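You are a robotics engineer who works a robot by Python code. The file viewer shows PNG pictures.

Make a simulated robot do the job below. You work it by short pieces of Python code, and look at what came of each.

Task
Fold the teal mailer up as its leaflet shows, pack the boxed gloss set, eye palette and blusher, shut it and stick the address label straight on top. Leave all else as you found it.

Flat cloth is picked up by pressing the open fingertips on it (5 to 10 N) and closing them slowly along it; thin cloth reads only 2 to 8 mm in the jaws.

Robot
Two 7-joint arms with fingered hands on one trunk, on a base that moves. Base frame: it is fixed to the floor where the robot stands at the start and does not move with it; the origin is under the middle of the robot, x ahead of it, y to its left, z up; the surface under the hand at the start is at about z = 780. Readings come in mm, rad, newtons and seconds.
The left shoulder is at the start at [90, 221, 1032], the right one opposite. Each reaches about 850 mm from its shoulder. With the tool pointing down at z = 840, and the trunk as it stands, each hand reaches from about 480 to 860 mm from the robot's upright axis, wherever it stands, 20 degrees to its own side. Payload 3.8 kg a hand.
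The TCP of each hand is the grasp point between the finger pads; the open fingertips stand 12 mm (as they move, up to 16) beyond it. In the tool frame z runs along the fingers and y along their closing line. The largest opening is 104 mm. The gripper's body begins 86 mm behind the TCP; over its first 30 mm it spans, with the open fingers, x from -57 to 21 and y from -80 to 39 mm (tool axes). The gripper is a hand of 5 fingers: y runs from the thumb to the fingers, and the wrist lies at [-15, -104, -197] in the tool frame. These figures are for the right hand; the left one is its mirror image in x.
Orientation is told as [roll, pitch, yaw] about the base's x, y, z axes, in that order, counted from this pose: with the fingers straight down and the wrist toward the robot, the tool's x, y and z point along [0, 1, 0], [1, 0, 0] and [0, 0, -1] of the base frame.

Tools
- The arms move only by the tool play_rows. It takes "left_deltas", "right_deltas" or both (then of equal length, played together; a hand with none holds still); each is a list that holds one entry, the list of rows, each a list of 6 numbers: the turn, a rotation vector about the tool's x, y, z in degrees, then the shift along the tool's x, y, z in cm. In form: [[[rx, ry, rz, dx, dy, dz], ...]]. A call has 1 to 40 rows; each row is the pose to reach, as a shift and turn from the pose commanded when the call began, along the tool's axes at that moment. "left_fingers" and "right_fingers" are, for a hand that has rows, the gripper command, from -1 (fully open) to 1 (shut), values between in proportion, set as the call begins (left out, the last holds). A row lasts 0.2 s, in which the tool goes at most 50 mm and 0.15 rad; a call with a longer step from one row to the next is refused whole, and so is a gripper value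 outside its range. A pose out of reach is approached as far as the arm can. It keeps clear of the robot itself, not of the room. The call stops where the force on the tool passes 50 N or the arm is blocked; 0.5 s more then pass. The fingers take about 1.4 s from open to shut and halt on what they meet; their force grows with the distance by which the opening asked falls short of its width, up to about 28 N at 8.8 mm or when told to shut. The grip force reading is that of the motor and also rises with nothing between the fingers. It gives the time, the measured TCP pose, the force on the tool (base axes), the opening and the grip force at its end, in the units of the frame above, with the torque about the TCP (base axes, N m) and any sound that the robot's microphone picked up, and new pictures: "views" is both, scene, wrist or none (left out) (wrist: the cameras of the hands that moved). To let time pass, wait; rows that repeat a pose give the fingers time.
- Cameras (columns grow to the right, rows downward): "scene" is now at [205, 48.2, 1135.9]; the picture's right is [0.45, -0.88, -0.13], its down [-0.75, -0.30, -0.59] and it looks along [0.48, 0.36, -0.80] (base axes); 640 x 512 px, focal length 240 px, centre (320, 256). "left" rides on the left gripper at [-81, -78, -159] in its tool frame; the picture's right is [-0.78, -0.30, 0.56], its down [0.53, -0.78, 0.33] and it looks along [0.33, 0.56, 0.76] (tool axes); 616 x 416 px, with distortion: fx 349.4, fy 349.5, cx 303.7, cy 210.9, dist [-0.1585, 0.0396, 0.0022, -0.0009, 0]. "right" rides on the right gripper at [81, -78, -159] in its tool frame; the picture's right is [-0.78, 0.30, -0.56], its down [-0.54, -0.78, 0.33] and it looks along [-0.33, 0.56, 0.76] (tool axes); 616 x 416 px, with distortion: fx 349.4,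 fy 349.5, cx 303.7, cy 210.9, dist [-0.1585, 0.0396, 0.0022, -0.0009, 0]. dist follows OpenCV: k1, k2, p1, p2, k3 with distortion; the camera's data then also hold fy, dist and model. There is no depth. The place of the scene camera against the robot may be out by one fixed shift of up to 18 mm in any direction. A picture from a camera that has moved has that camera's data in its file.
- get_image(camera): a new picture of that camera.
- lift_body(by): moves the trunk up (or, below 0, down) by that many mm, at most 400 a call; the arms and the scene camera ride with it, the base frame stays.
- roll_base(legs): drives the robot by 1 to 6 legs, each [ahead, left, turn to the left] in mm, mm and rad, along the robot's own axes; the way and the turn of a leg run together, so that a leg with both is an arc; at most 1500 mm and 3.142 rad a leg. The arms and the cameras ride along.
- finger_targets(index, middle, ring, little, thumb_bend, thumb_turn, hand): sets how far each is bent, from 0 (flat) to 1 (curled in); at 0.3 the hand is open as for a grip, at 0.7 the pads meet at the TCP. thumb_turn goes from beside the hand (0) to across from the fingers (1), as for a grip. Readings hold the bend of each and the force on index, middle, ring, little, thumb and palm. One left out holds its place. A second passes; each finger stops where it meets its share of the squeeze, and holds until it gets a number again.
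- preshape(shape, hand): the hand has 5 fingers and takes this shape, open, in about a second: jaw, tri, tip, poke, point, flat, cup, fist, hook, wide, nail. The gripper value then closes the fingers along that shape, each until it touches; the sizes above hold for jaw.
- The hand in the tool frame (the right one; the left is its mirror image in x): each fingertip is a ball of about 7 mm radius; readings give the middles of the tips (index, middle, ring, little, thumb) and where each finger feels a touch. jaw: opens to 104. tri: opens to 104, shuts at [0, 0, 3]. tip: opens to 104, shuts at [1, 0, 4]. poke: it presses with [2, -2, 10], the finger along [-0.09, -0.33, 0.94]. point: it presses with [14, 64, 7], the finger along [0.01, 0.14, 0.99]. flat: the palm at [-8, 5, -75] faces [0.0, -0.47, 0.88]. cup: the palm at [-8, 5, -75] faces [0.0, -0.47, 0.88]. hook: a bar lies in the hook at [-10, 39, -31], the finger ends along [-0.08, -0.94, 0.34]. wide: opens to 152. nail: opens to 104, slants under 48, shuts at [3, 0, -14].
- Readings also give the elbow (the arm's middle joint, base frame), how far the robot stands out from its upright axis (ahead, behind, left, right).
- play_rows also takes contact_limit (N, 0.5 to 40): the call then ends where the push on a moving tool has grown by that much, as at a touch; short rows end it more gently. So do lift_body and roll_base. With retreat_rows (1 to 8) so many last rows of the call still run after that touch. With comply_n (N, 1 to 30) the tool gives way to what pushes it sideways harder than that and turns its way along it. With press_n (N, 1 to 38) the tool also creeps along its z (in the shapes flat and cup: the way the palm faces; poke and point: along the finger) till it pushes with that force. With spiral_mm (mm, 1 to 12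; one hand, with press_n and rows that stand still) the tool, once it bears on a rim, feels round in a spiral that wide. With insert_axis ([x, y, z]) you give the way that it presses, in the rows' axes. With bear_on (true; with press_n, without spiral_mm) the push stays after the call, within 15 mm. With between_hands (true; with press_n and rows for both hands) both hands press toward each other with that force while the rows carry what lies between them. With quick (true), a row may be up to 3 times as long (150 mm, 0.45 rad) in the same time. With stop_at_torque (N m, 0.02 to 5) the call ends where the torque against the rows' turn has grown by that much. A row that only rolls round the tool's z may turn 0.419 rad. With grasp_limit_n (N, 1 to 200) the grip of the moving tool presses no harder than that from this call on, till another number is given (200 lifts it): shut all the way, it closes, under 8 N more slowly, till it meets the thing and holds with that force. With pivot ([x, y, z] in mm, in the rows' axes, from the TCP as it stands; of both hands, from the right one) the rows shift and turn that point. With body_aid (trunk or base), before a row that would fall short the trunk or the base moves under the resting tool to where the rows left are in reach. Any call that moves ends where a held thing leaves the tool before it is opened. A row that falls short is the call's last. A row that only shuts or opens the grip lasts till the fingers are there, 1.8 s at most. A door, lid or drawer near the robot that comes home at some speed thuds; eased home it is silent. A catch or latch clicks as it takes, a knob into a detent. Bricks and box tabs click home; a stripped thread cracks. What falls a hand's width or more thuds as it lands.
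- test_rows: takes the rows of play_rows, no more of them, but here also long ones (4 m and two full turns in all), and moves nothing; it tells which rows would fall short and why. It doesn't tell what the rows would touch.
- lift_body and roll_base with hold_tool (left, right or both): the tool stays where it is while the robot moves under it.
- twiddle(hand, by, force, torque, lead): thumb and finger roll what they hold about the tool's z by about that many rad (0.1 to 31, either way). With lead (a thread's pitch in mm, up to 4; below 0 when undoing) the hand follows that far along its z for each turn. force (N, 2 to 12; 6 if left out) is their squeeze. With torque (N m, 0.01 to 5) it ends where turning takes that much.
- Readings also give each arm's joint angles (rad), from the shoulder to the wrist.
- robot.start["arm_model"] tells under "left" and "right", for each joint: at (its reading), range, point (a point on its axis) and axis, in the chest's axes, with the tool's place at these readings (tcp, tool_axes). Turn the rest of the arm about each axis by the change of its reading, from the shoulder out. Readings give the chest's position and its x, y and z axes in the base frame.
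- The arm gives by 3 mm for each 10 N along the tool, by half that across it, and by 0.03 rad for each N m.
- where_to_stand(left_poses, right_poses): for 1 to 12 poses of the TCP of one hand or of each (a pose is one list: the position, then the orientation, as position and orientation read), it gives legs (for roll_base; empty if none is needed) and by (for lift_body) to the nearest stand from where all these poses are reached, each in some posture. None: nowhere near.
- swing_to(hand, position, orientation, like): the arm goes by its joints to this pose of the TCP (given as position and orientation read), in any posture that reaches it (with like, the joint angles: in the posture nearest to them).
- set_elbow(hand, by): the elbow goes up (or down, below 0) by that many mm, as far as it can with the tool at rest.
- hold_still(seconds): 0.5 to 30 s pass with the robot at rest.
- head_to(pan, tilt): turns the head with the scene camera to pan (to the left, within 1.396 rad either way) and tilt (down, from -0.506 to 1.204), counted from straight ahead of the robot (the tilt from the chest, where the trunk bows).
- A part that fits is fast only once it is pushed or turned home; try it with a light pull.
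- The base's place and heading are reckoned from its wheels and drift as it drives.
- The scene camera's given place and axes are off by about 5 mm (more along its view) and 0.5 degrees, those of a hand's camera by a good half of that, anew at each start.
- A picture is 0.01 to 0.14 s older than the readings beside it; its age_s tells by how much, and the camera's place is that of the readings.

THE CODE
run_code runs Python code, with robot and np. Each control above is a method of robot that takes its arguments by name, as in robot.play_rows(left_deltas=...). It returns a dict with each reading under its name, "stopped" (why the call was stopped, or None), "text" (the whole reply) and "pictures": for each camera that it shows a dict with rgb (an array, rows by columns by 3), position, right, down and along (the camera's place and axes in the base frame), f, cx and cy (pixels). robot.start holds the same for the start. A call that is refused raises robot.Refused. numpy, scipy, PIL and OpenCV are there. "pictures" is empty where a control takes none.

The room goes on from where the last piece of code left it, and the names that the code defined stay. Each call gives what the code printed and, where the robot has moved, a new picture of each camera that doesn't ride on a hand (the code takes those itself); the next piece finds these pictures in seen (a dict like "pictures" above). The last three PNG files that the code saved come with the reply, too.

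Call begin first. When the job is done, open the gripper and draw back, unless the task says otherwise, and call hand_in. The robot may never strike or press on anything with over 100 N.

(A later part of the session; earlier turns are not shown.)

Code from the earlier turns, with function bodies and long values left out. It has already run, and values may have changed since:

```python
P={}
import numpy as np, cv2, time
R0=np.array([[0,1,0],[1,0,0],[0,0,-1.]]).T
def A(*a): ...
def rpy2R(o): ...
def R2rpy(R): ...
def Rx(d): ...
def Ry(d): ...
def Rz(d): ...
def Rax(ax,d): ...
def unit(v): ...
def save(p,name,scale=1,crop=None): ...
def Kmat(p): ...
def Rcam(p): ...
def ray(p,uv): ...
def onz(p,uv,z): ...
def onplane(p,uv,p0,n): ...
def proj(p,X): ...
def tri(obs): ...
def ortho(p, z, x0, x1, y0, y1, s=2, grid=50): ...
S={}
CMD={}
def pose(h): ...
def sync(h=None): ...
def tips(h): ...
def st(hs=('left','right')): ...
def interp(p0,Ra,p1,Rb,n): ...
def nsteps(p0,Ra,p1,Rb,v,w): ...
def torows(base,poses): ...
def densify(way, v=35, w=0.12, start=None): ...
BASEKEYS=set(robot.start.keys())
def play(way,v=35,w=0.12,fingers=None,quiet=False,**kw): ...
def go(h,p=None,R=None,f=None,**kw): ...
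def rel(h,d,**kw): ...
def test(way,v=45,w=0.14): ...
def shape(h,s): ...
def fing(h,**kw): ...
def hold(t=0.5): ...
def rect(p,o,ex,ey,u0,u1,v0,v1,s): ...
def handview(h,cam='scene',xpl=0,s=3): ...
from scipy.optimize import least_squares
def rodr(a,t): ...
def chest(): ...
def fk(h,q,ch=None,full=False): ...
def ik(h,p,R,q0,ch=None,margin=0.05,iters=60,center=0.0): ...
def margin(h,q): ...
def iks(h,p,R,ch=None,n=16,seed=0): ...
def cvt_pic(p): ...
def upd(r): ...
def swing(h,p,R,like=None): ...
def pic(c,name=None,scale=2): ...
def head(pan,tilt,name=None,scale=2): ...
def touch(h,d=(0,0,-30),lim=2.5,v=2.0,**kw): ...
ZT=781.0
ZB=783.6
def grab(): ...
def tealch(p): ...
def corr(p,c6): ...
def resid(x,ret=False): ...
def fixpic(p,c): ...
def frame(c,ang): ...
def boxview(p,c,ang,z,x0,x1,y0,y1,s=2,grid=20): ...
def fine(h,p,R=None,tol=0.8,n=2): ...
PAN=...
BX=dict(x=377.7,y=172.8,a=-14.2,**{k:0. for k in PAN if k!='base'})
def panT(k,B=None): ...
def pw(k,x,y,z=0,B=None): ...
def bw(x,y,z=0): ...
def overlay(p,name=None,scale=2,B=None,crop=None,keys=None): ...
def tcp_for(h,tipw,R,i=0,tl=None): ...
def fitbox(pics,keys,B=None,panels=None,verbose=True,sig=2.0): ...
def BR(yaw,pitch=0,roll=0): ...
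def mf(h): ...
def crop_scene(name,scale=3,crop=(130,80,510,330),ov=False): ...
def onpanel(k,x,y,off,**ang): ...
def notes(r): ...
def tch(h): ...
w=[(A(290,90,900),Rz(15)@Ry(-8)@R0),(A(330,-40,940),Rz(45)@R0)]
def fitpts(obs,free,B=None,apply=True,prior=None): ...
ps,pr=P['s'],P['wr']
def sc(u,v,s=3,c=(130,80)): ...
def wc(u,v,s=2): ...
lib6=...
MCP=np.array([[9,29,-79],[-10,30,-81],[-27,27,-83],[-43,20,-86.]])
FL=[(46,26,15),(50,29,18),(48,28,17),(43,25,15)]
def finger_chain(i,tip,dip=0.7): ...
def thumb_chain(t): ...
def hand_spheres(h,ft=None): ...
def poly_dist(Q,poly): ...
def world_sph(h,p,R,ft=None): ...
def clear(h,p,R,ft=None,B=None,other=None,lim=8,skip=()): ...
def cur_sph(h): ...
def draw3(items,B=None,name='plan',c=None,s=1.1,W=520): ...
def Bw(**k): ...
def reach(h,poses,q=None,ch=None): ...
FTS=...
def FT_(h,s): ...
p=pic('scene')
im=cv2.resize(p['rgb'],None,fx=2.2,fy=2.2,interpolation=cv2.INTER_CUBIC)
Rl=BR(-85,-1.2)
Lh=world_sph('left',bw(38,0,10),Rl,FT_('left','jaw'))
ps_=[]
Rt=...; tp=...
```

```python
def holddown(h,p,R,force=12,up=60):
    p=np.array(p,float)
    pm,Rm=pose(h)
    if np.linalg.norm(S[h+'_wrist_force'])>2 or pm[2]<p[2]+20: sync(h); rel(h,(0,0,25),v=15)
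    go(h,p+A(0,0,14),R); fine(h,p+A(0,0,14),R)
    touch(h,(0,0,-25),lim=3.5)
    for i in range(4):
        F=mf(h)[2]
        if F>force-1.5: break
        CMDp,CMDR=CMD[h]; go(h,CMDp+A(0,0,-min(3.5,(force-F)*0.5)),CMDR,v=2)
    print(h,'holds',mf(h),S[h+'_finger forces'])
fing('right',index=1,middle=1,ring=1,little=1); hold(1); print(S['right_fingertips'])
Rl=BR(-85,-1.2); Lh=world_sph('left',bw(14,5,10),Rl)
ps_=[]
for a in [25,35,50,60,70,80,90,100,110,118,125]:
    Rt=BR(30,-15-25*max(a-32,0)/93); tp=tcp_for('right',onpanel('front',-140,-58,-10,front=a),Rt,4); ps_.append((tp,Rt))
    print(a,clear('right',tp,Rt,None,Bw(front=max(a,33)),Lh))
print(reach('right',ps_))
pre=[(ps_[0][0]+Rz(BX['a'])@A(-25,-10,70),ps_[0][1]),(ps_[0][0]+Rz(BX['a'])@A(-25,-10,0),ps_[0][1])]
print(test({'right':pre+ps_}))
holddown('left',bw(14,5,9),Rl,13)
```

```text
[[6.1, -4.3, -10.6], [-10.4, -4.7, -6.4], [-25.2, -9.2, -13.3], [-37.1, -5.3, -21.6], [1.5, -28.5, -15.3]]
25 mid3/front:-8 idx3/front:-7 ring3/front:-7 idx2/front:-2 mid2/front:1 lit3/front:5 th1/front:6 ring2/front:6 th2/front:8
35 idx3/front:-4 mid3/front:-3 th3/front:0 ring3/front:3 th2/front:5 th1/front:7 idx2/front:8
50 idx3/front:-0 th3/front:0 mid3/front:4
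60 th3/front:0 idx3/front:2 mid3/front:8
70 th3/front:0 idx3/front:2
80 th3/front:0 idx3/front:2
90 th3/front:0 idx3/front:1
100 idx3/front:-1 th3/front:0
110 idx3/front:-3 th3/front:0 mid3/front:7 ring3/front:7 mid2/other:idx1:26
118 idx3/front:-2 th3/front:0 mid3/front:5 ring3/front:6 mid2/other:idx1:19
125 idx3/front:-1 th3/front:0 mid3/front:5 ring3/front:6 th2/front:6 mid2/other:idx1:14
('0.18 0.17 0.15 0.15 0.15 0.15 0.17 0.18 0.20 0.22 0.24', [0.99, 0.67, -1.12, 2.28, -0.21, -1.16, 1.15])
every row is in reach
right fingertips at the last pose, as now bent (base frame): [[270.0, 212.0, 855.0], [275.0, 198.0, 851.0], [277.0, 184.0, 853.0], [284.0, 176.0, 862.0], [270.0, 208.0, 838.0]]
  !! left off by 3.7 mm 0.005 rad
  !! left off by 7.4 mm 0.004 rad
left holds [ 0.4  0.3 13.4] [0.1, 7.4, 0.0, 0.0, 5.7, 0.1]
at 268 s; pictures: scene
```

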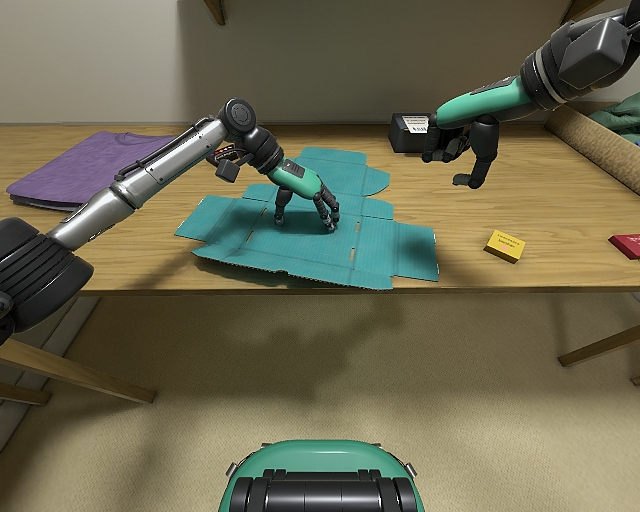

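```python
hold(1); print(S['right_fingertips'],S['right_bend'],S['right_finger forces'])
if S['right_fingertips'][0][2]>-40:
    fing('right',index=1,middle=1,ring=1,little=1); hold(1.5); print(S['right_fingertips'],S['right_bend'],S['right_finger forces'])
```

```text
[[5.4, -4.6, -57.8], [-9.7, -6.7, -57.0], [-25.0, -9.0, -63.4], [-36.3, -8.6, -66.5], [1.5, -28.5, -15.3]] [1.0, 1.0, 1.0, 1.0, 0.42, 1.0] [0.1, 0.0, 0.0, 0.1, 0.0, 0.1]
at 271 s; pictures: scene
```

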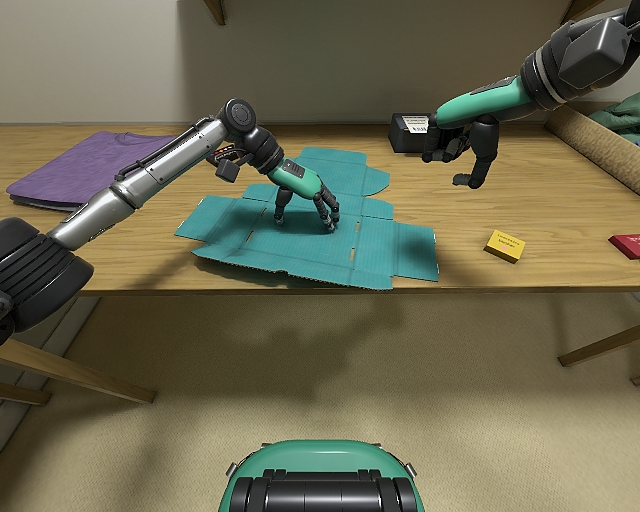

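```python
def fr_pose(a):
    Rt=BR(30,-15-25*max(a-32,0)/93); return tcp_for('right',onpanel('front',-140,-58,-10,front=a),Rt,4),Rt
play({'right':pre[:1]}); fine('right',*pre[0]); play({'right':pre[1:]+[fr_pose(25)]},v=15); st('right')
for a in [40,55,70,85,100,112,125]:
    r=go('right',*fr_pose(a),v=6); F=mf('right'); print(a,F,S['left_mean force'],S['right_finger forces'],tch('right'))
    if np.linalg.norm(F)>14 or r['stopped']: break
BX['front']=a
overlay(pic('left','wl',0),'w')
for a in [115,105,100,95,90,80]:
    go('right',*fr_pose(a),v=6); print(a,mf('right'),S['right_finger forces'][4])
BX['front']=95
overlay(pic('left','wl',0),'w2')
```

```text
R p [262.4 151.4 791.2] rpy [ -0.4 -14.9  16.7] F [ 0.6 -0.1  0.1] op 34.5 ff [0.0, 0.0, 0.1, 0.0, 0.1, 0.0] q [1.74, 0.61, -1.75, 2.34, 0.42, -1.42, 1.58] elb [ 151.  -228.6  998.2]
40 [-0.4 -0.  -2. ] [ 0.5  0.  12.4] [0.0, 0.1, 0.0, 0.0, 1.7, 0.1] [None, None, None, None, [-0.7, -24.1, -18.0]]
55 [-1.8 -0.4 -2.8] [ 0.2 -0.3 12.3] [0.1, 0.1, 0.1, 0.0, 3.0, 0.0] [None, None, None, None, [-1.3, -25.0, -16.0]]
70 [-2.9 -0.2 -3.1] [ 1.2 -0.2 12.6] [0.0, 0.0, 0.0, 0.0, 3.4, 0.0] [None, None, None, None, [0.2, -24.9, -13.7]]
85 [-3.2  0.3 -1.7] [ 1.9 -1.  12.5] [0.0, 0.1, 0.0, 0.0, 3.2, 0.0] [None, None, None, None, [-1.1, -25.7, -6.4]]
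100 [-3.8  0.8 -0.6] [ 2.4 -1.1 11.9] [0.0, 0.0, 0.0, 0.0, 3.2, 0.1] [None, None, None, None, [-0.4, -24.8, -5.5]]
112 [-3.7  0.8 -0.8] [ 2.8 -1.  11.7] [0.0, 0.1, 0.0, 0.1, 4.4, 0.1] [None, None, None, None, [0.3, -24.1, -6.4]]
125 [-3.7  0.8  0.6] [ 2.4 -0.9 12.3] [0.1, 0.0, 0.1, 0.0, 3.4, 0.0] [None, None, None, None, [0.2, -23.4, -7.0]]
115 [-1.6  0.8  1.5] 2.1
105 [-0.9  0.2  0.8] 1.4
100 [-0.8  0.3  0.3] 0.9
95 [ 0.1  0.3 -0. ] 0.7
90 [-0.1 -0.2 -0.3] 0.3
80 [ 0.2 -0.2  0. ] 0.1
at 300 s; pictures: scene, w.png, w2.png
```

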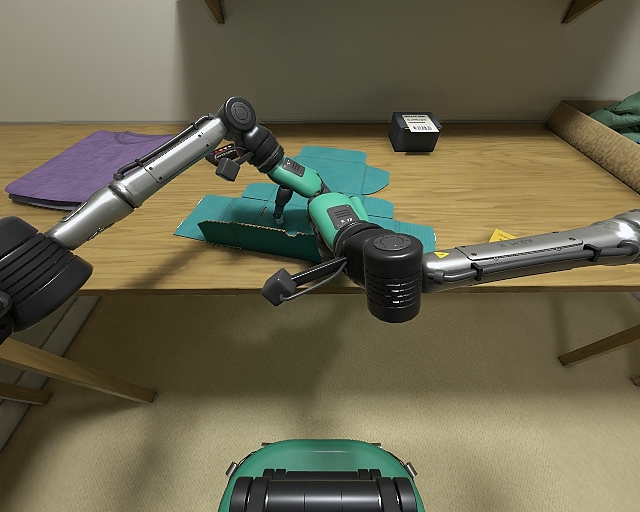

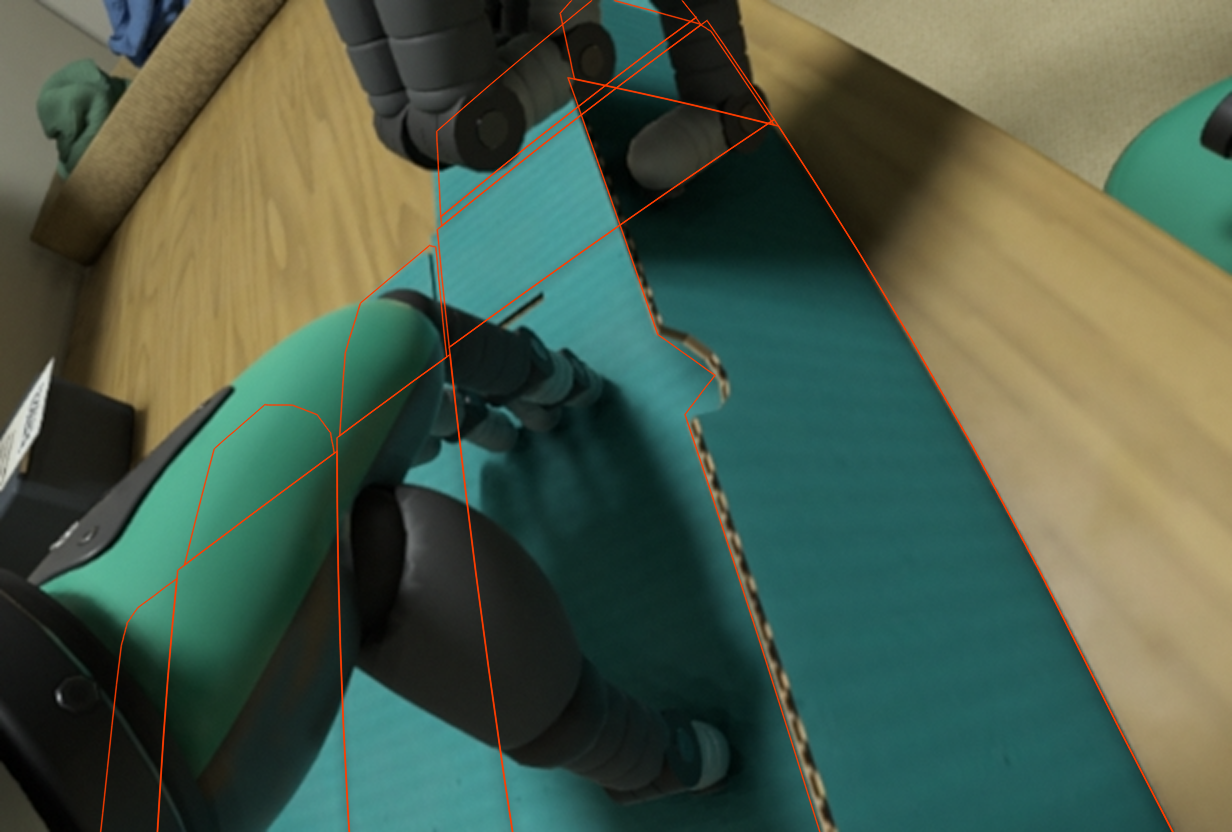

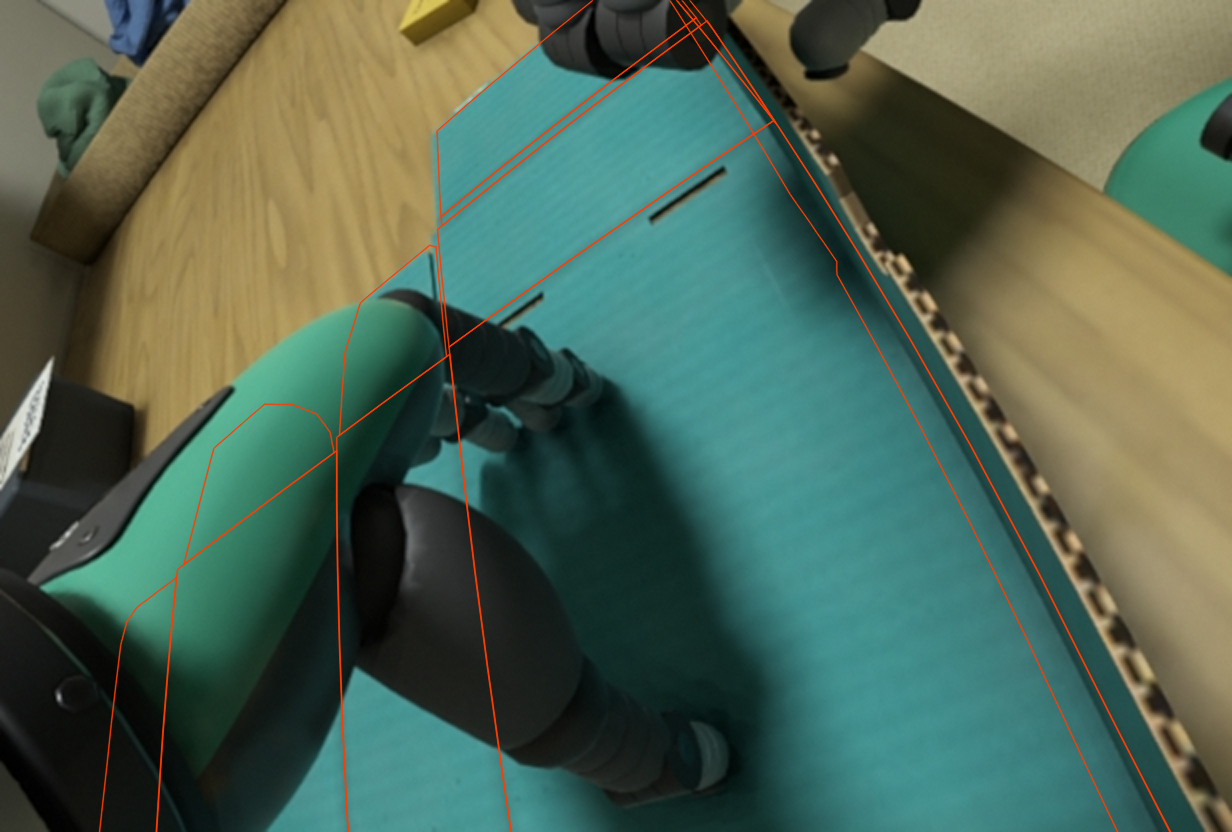

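```python
BX['front']=88
# left: keep only the thumb down
th=tips('left')[4]; sync('left'); pl,Rl_=CMD['left']
Rl2=BR(-85,-8)
go('left',tcp_for('left',th+A(0,0,-0.3),Rl2,4),Rl2,v=3,w=0.03); print(mf('left'),S['left_finger forces'],tips('left')[4],th)
Rt=BR(35,-20)
piv=tips('left')[4].copy(); piv[2]=0
a0=dict(BX)
def rotB(d):
    c=piv+Rz(d)@(A(a0['x'],a0['y'],0)-piv); B=dict(a0); B.update(x=c[0],y=c[1],a=a0['a']+d); return B
w=[(tcp_for('right',pw('front',-137,-98,-25,a0),Rt,4),Rt)]
play({'right':w},v=12)
w=[(tcp_for('right',pw('front',-137,-98,-10.5,rotB(d)),Rt,4),Rt) for d in np.linspace(0,15,8)]
print(clear('right',*w[-1],None,rotB(15),cur_sph('left')))
play({'right':w},v=4); print(mf('right'),S['left_mean force'])
BX.update(rotB(13.1)); print(BX['x'],BX['y'],BX['a'])
crop_scene('s',ov=True)
```

```text
[-1.  -0.5 12.8] [0.0, 0.0, 0.0, 0.1, 12.6, 0.0] [402.3 227.3 791.2] [400.  224.6 790.2]
th3/front:1
[-1.9  2.8  0.8] [ 0.7 -1.3 12. ]
393.3813023090257 165.79619972381377 -0.03397228956851528
at 311 s; pictures: scene, s.png
```

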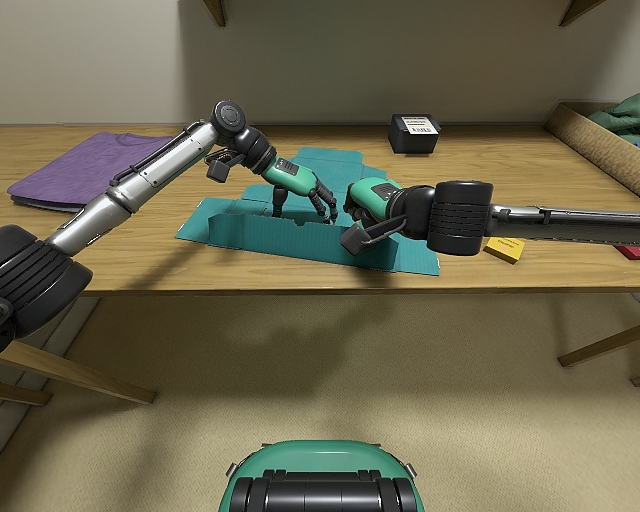

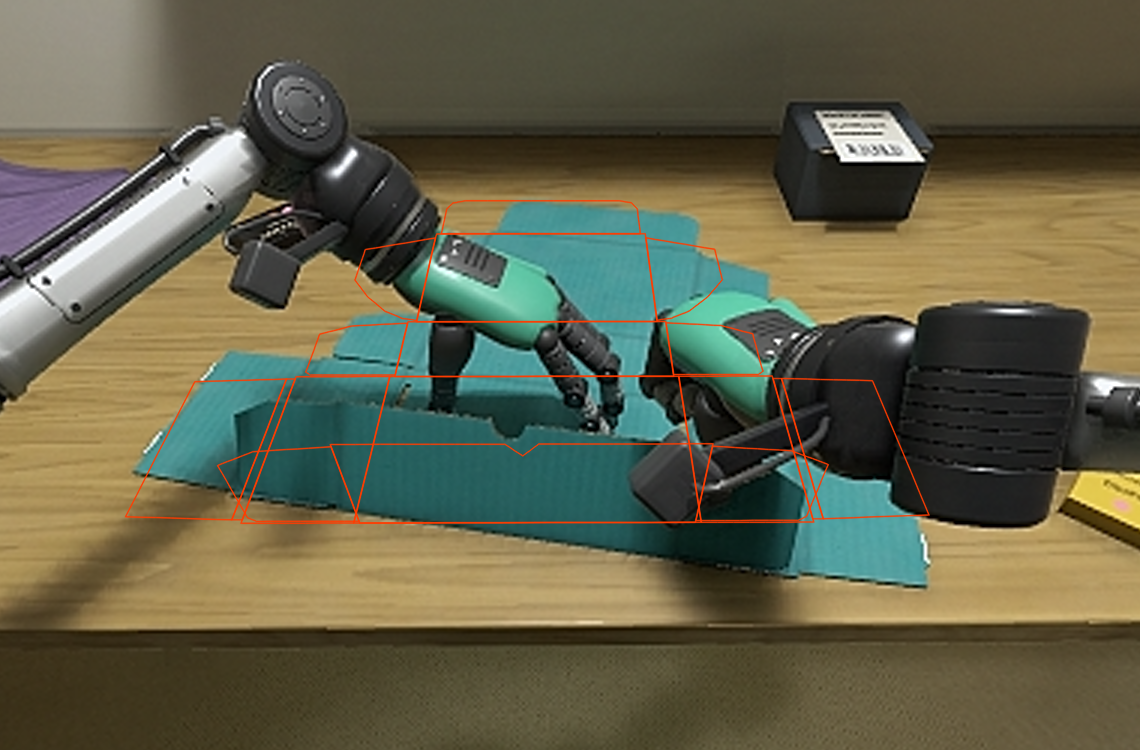

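```python
for i in range(4):
    rel('left',(0,0,1.5),v=1); F=mf('left'); print(F,S['right_mean force'])
    if F[2]<2.5: break
crop_scene('s',ov=True)
```

```text
[ 1.8 -1.4 11. ] [-2.1  2.4  0.7]
[ 2.1 -0.8  7.4] [-1.5  2.3  0.9]
[ 1.4 -0.2  5.5] [-1.1  1.1  1. ]
  !! left off by 6.3 mm 0.012 rad
[1.4 0.1 3. ] [-1.   0.3  1.1]
at 318 s; pictures: scene, s.png
```

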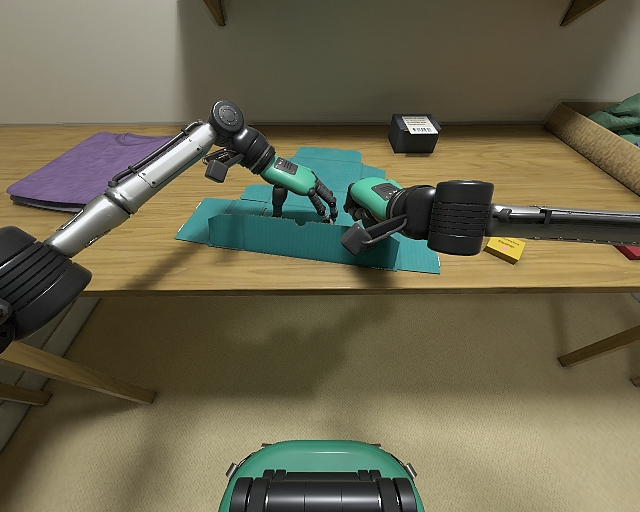

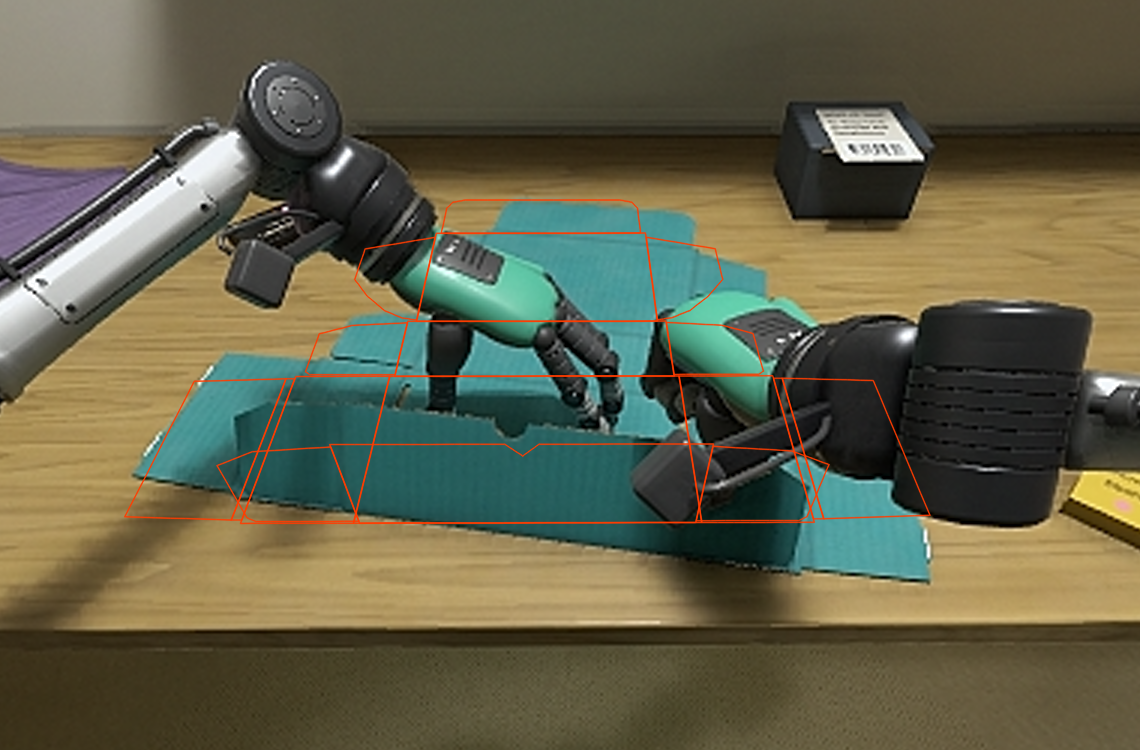

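```python
sync('left'); rel('left',(0,0,20),v=5)
rel('right',(-25,0,0),v=8); rel('right',(-10,-20,60))
play({'left':[(CMD['left'][0]+A(0,0,90),None),(A(370,370,970),Rz(-60)@R0)],'right':[(CMD['right'][0]+A(0,-30,30),None),(A(370,-50,970),Rz(60)@R0)]})
BX.update(x=385,y=168,a=-7,front=92)
crop_scene('s',ov=True); overlay(pic('right','wr',0),'w'); overlay(pic('left','wl',0),'w2')
```

```text
at 326 s; pictures: scene, s.png, w.png, w2.png
```

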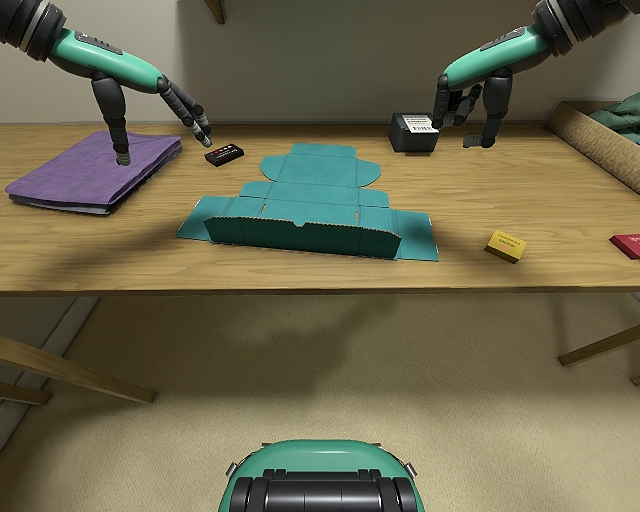

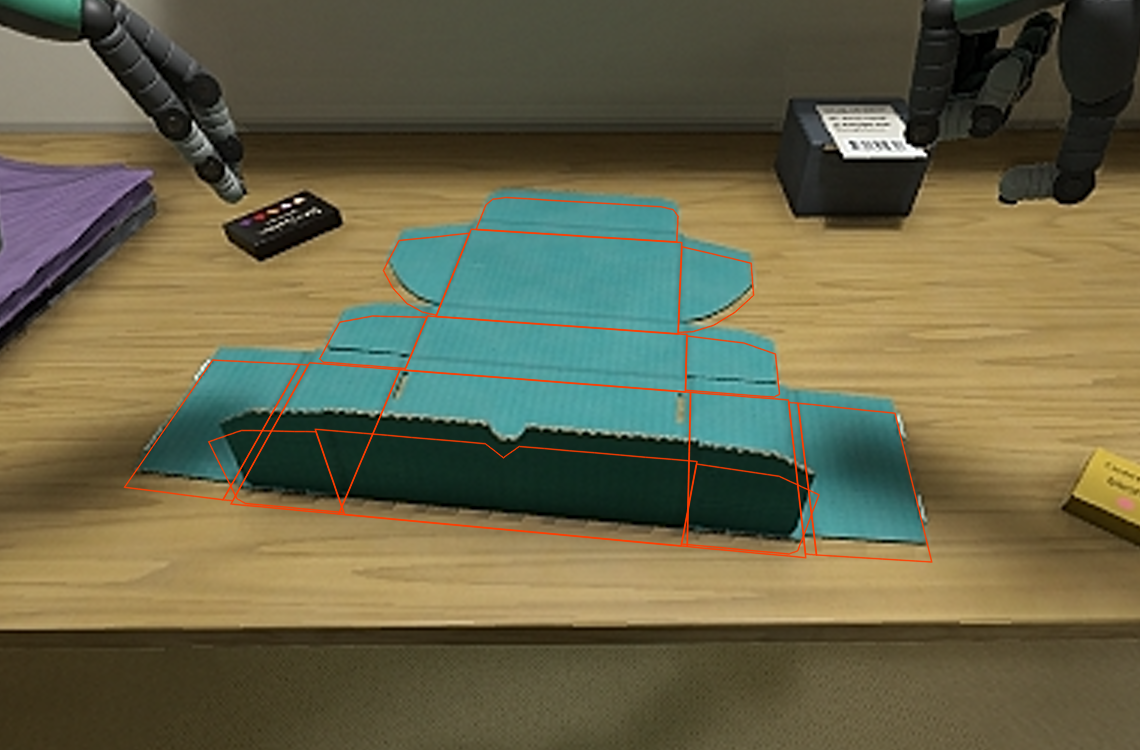

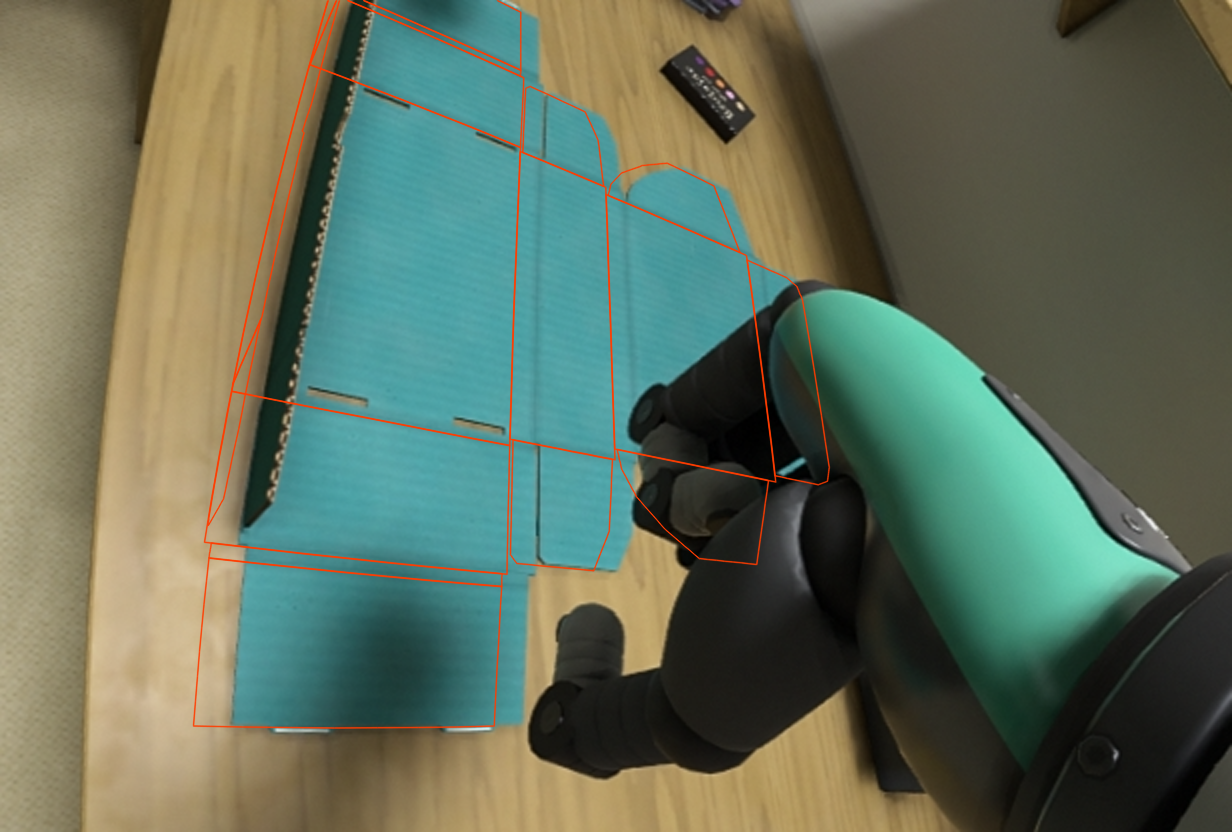

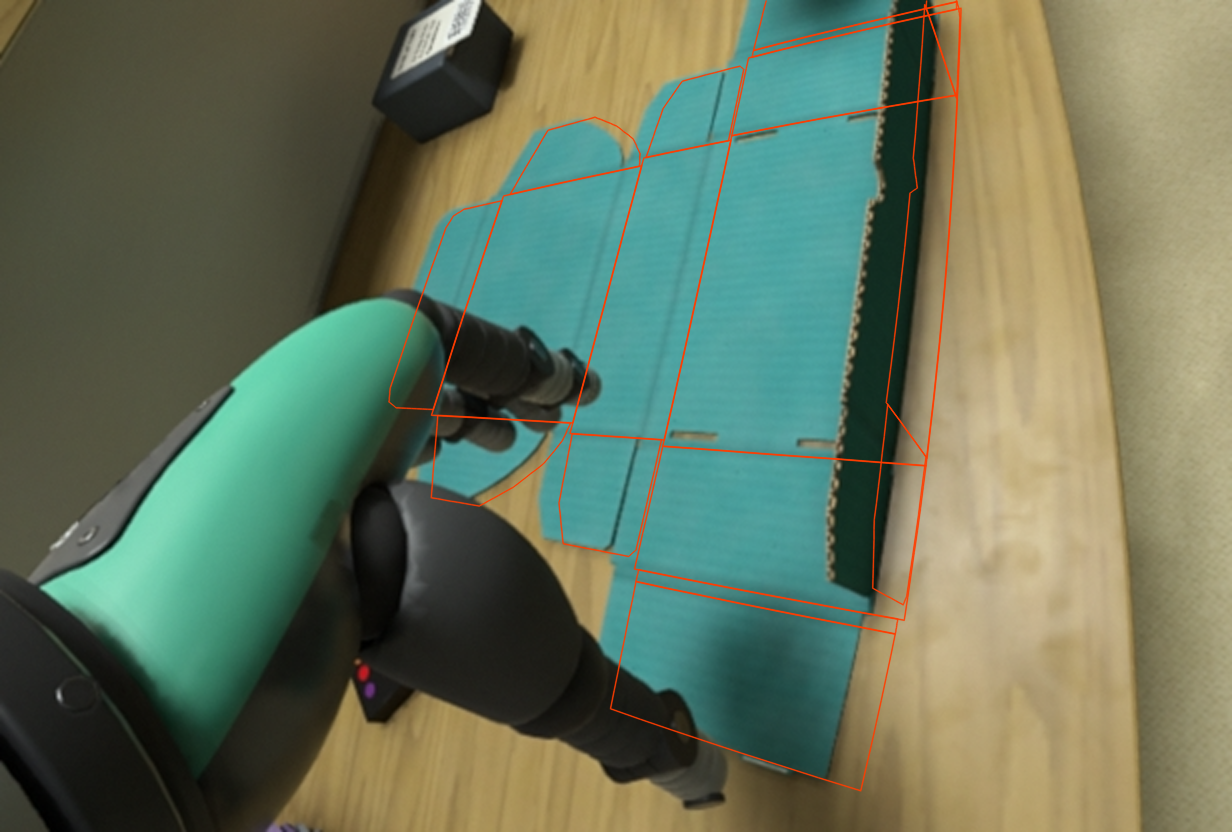

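```python
lib7=r'''
from scipy.optimize import minimize
def classes(p):
    im=cv2.GaussianBlur(p['rgb'].astype(np.float32),(0,0),0.7); r,g,b=im[...,0],im[...,1],im[...,2]; s=r+g+b+1
    teal=((g-r)/s>0.09)&((b-r)/s>0.075)&(b>0.72*g)&(s>45)
    other=~teal&(((r-b)/s>0.05)|((np.abs(g-r)/s<0.04)&(s>170)))
    m=np.zeros(teal.shape,np.uint8)
    for C,rr,n in p.get('hands',[]):
        uv=proj(p,C); d=(C-p['position'])@p['along']
        for (u,v),dd,q in zip(uv,d,rr):
            if dd>25 and abs(u)<3000 and abs(v)<3000: cv2.circle(m,(int(u),int(v)),int((q+3)*p['f']/dd),1,-1)
    return (teal&(m==0)).astype(np.float32),(other&(m==0)).astype(np.float32)
_DP={}
for k in PAN:
    V=np.array(PAN[k][3],float); L=[]
    for a,b in zip(V,np.roll(V,-1,0)):
        n=max(1,int(np.linalg.norm(b-a)/35)); L+=[a+(b-a)*t for t in np.arange(n)/n]
    _DP[k]=np.c_[np.array(L),np.full(len(L),-0.8)]
def silh(p,Vs):
    H,W=p['rgb'].shape[:2]; m=np.zeros((H*2,W*2),np.uint8); uv=proj(p,np.vstack(Vs)); i=0
    for V in Vs:
        q=uv[i:i+len(V)]; i+=len(V); q=q[np.abs(q).max(1)<3000]
        if len(q)>2: cv2.fillPoly(m,[np.round(((q+.5)*2-.5)*16).astype(np.int32)],255,cv2.LINE_8,4)
    return cv2.resize(m,(W,H),interpolation=cv2.INTER_AREA)
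def autofit(pics,free,apply=True,steps=(8,4,2,1,.5,.25)):
    Wt=[]
    for p in pics:
        t,o=classes(p); Wt.append((o-t)/255)
    B=dict(BX)
    def cost(B):
        Vs=[]
        for k in PAN:
            R,t=panT(k,B); Vs.append(_DP[k]@R.T+t)
        return sum(float((silh(p,Vs)*w).sum()) for p,w in zip(pics,Wt))
    c=cost(B); c0=c
    for s in steps:
        for it in range(8):
            imp=False
            for k in free:
                d=s*(0.35 if k in('a','pitch','roll') else 1)
                for sg in(1,-1):
                    B2=dict(B); B2[k]=B.get(k,0)+sg*d; c2=cost(B2)
                    if c2<c-1.0: B,c,imp=B2,c2,True; break
            if not imp: break
    print('fit',{k:round(float(B[k]),1) for k in free},'gain %.0f'%(c0-c))
    if apply: BX.update(B)
    return B
def snap():
    hs=[cur_sph('left'),cur_sph('right')]; out=[]
    for c,n in(('scene','s'),('left','wl'),('right','wr')):
        p=pic(c,n,0); p['hands']=hs; out.append(p)
    return out
def show(which='slr',ov=True,crop=(130,40,510,310),ws=1.5,ss=3):
    f=(lambda p,s,c=None: overlay(p,None,s,crop=c)) if ov else (lambda p,s,c=None: cv2.resize(p['rgb'] if c is None else p['rgb'][c[1]:c[3],c[0]:c[2]],None,fx=s,fy=s,interpolation=cv2.INTER_CUBIC))
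    if 's' in which: save(f(P['s'],ss,crop),'s.png')
    w=[f(P[n],ws) for c,n in(('l','wl'),('r','wr')) if c in which]
    if w: save(np.hstack(w),'w.png')
'''
open('lib7.py','w').write(lib7); exec(lib7)
t0=time.time(); ps=snap(); BX['x']=400; autofit(ps,['x','y','a','front']); print(time.time()-t0); show()
```

```text
fit {'x': 402.2, 'y': 166.5, 'a': -7.2, 'front': 148.5} gain 2033
4.06845760345459
at 326 s; pictures: s.png, w.png
```

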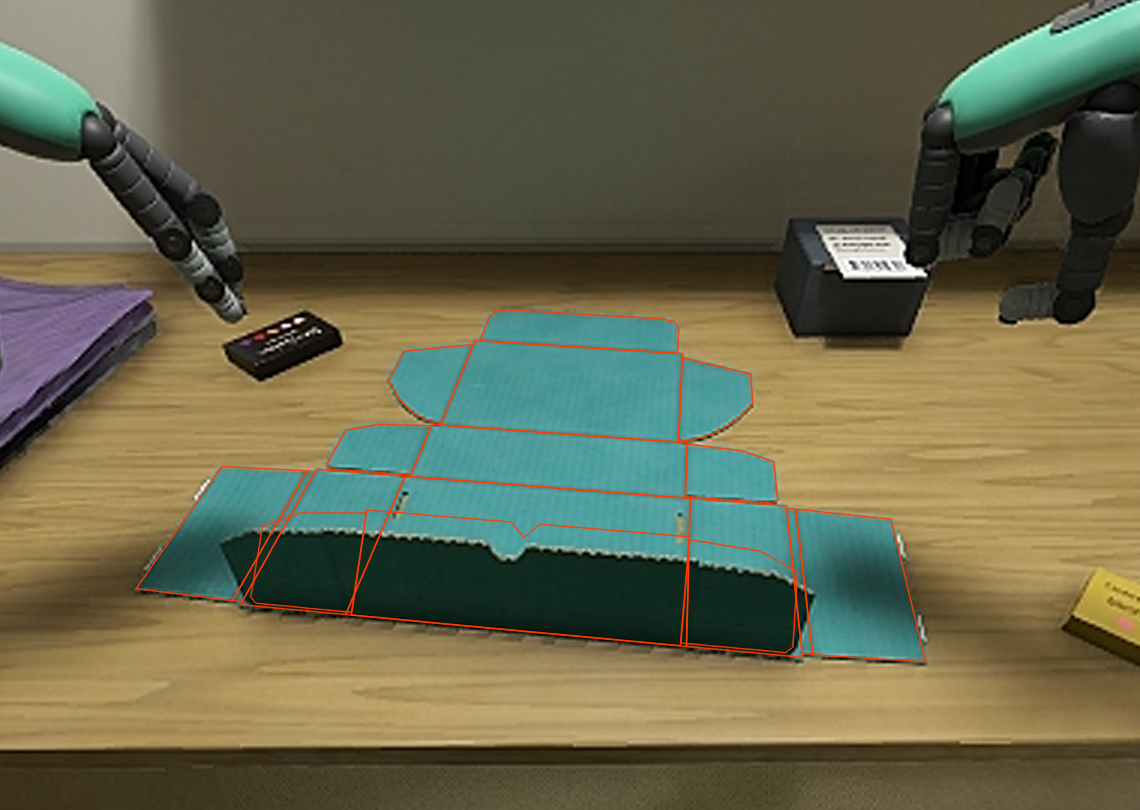

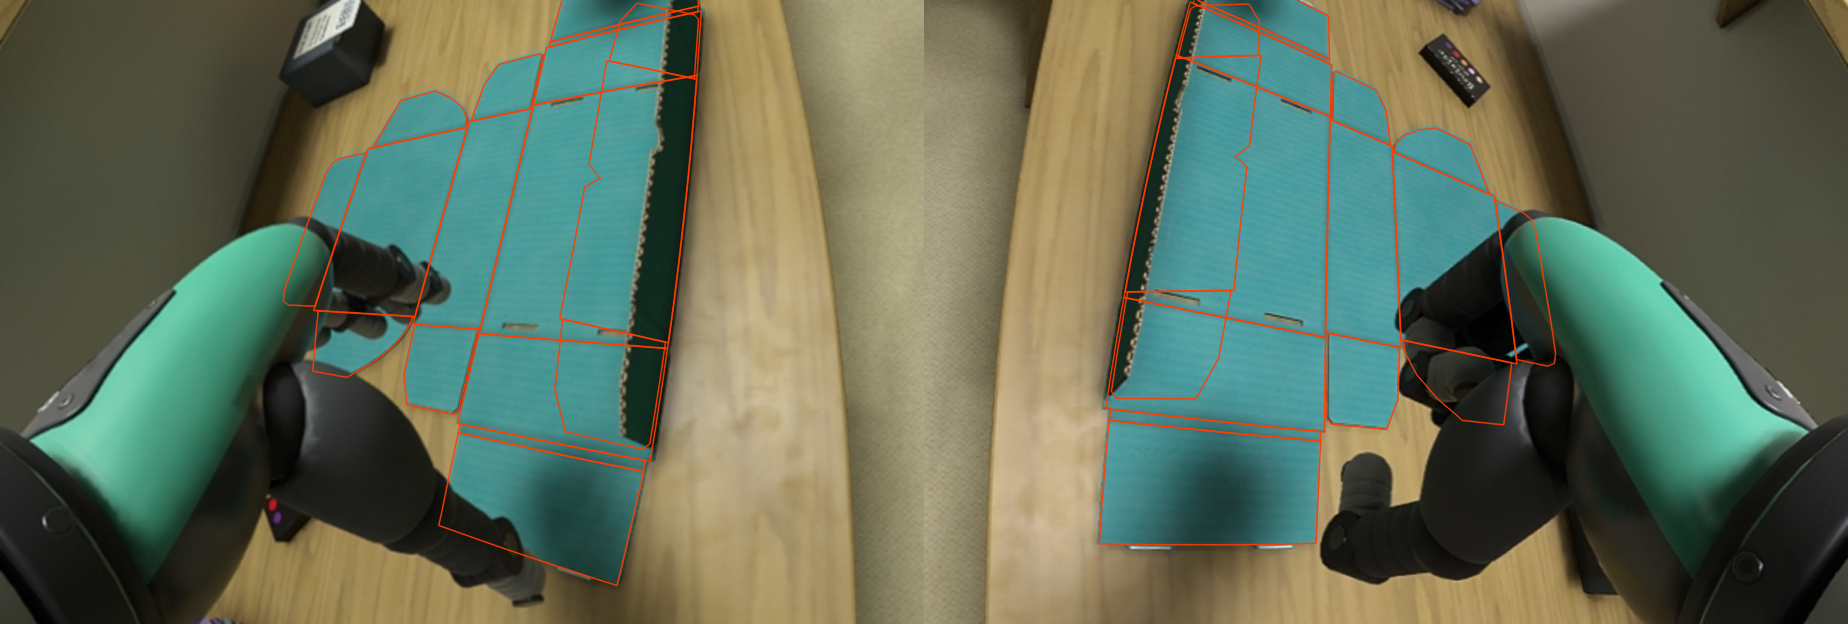

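```python
BX['front']=95
fitpts([(P['wl'],'front',(-152,10),wc(651,152,1.5)),(P['wl'],'feL',(-134,185.5),wc(621,436,1.5)),(P['wr'],'feR',(-134,-185.5),wc(1131-924,376,1.5))],['front','feL','feR'])
shape('left','poke'); hold(1)
Rl=BR(-70,0)
tp=lambda x,y,z: tcp_for('left',bw(x,y,z),Rl,0)
print(clear('left',tp(-50,100,50),Rl))
play({'left':[(tp(-45,100,130),Rl),(tp(-45,100,52),Rl)]})
e=CMD['left'][0]+A(-15-45,0,0)
go('left',e,Rl,v=5); st('left')
rel('left',(15,0,0)); rel('left',(0,0,90)); go('left',A(370,370,970),Rz(-60)@R0)
ps=snap(); BX['x']-=30; BX['a']=-2; autofit(ps,['x','y','a']); show('s')
```

```text
{'front': 93.6, 'feL': -0.7, 'feR': 1.7} res [-0.1 -2.1 -0.1  0.5 -0.1  1.3]

  !! left off by 3.7 mm 0.004 rad
L p [313.7 270.6 837.6] rpy [  0.5  -0.2 -77.1] F [ 0.1 -0.1  0.2] op 0.0 ff [0.5, 0.0, 0.0, 0.0, 0.0, 0.1] q [1.33, 1.01, -0.94, 1.93, 1.69, -1.25, -0.54] elb [ 63.4 590.9 960.5]
fit {'x': 376.2, 'y': 170.0, 'a': -3.9} gain 6286
at 336 s; pictures: scene, s.png
```

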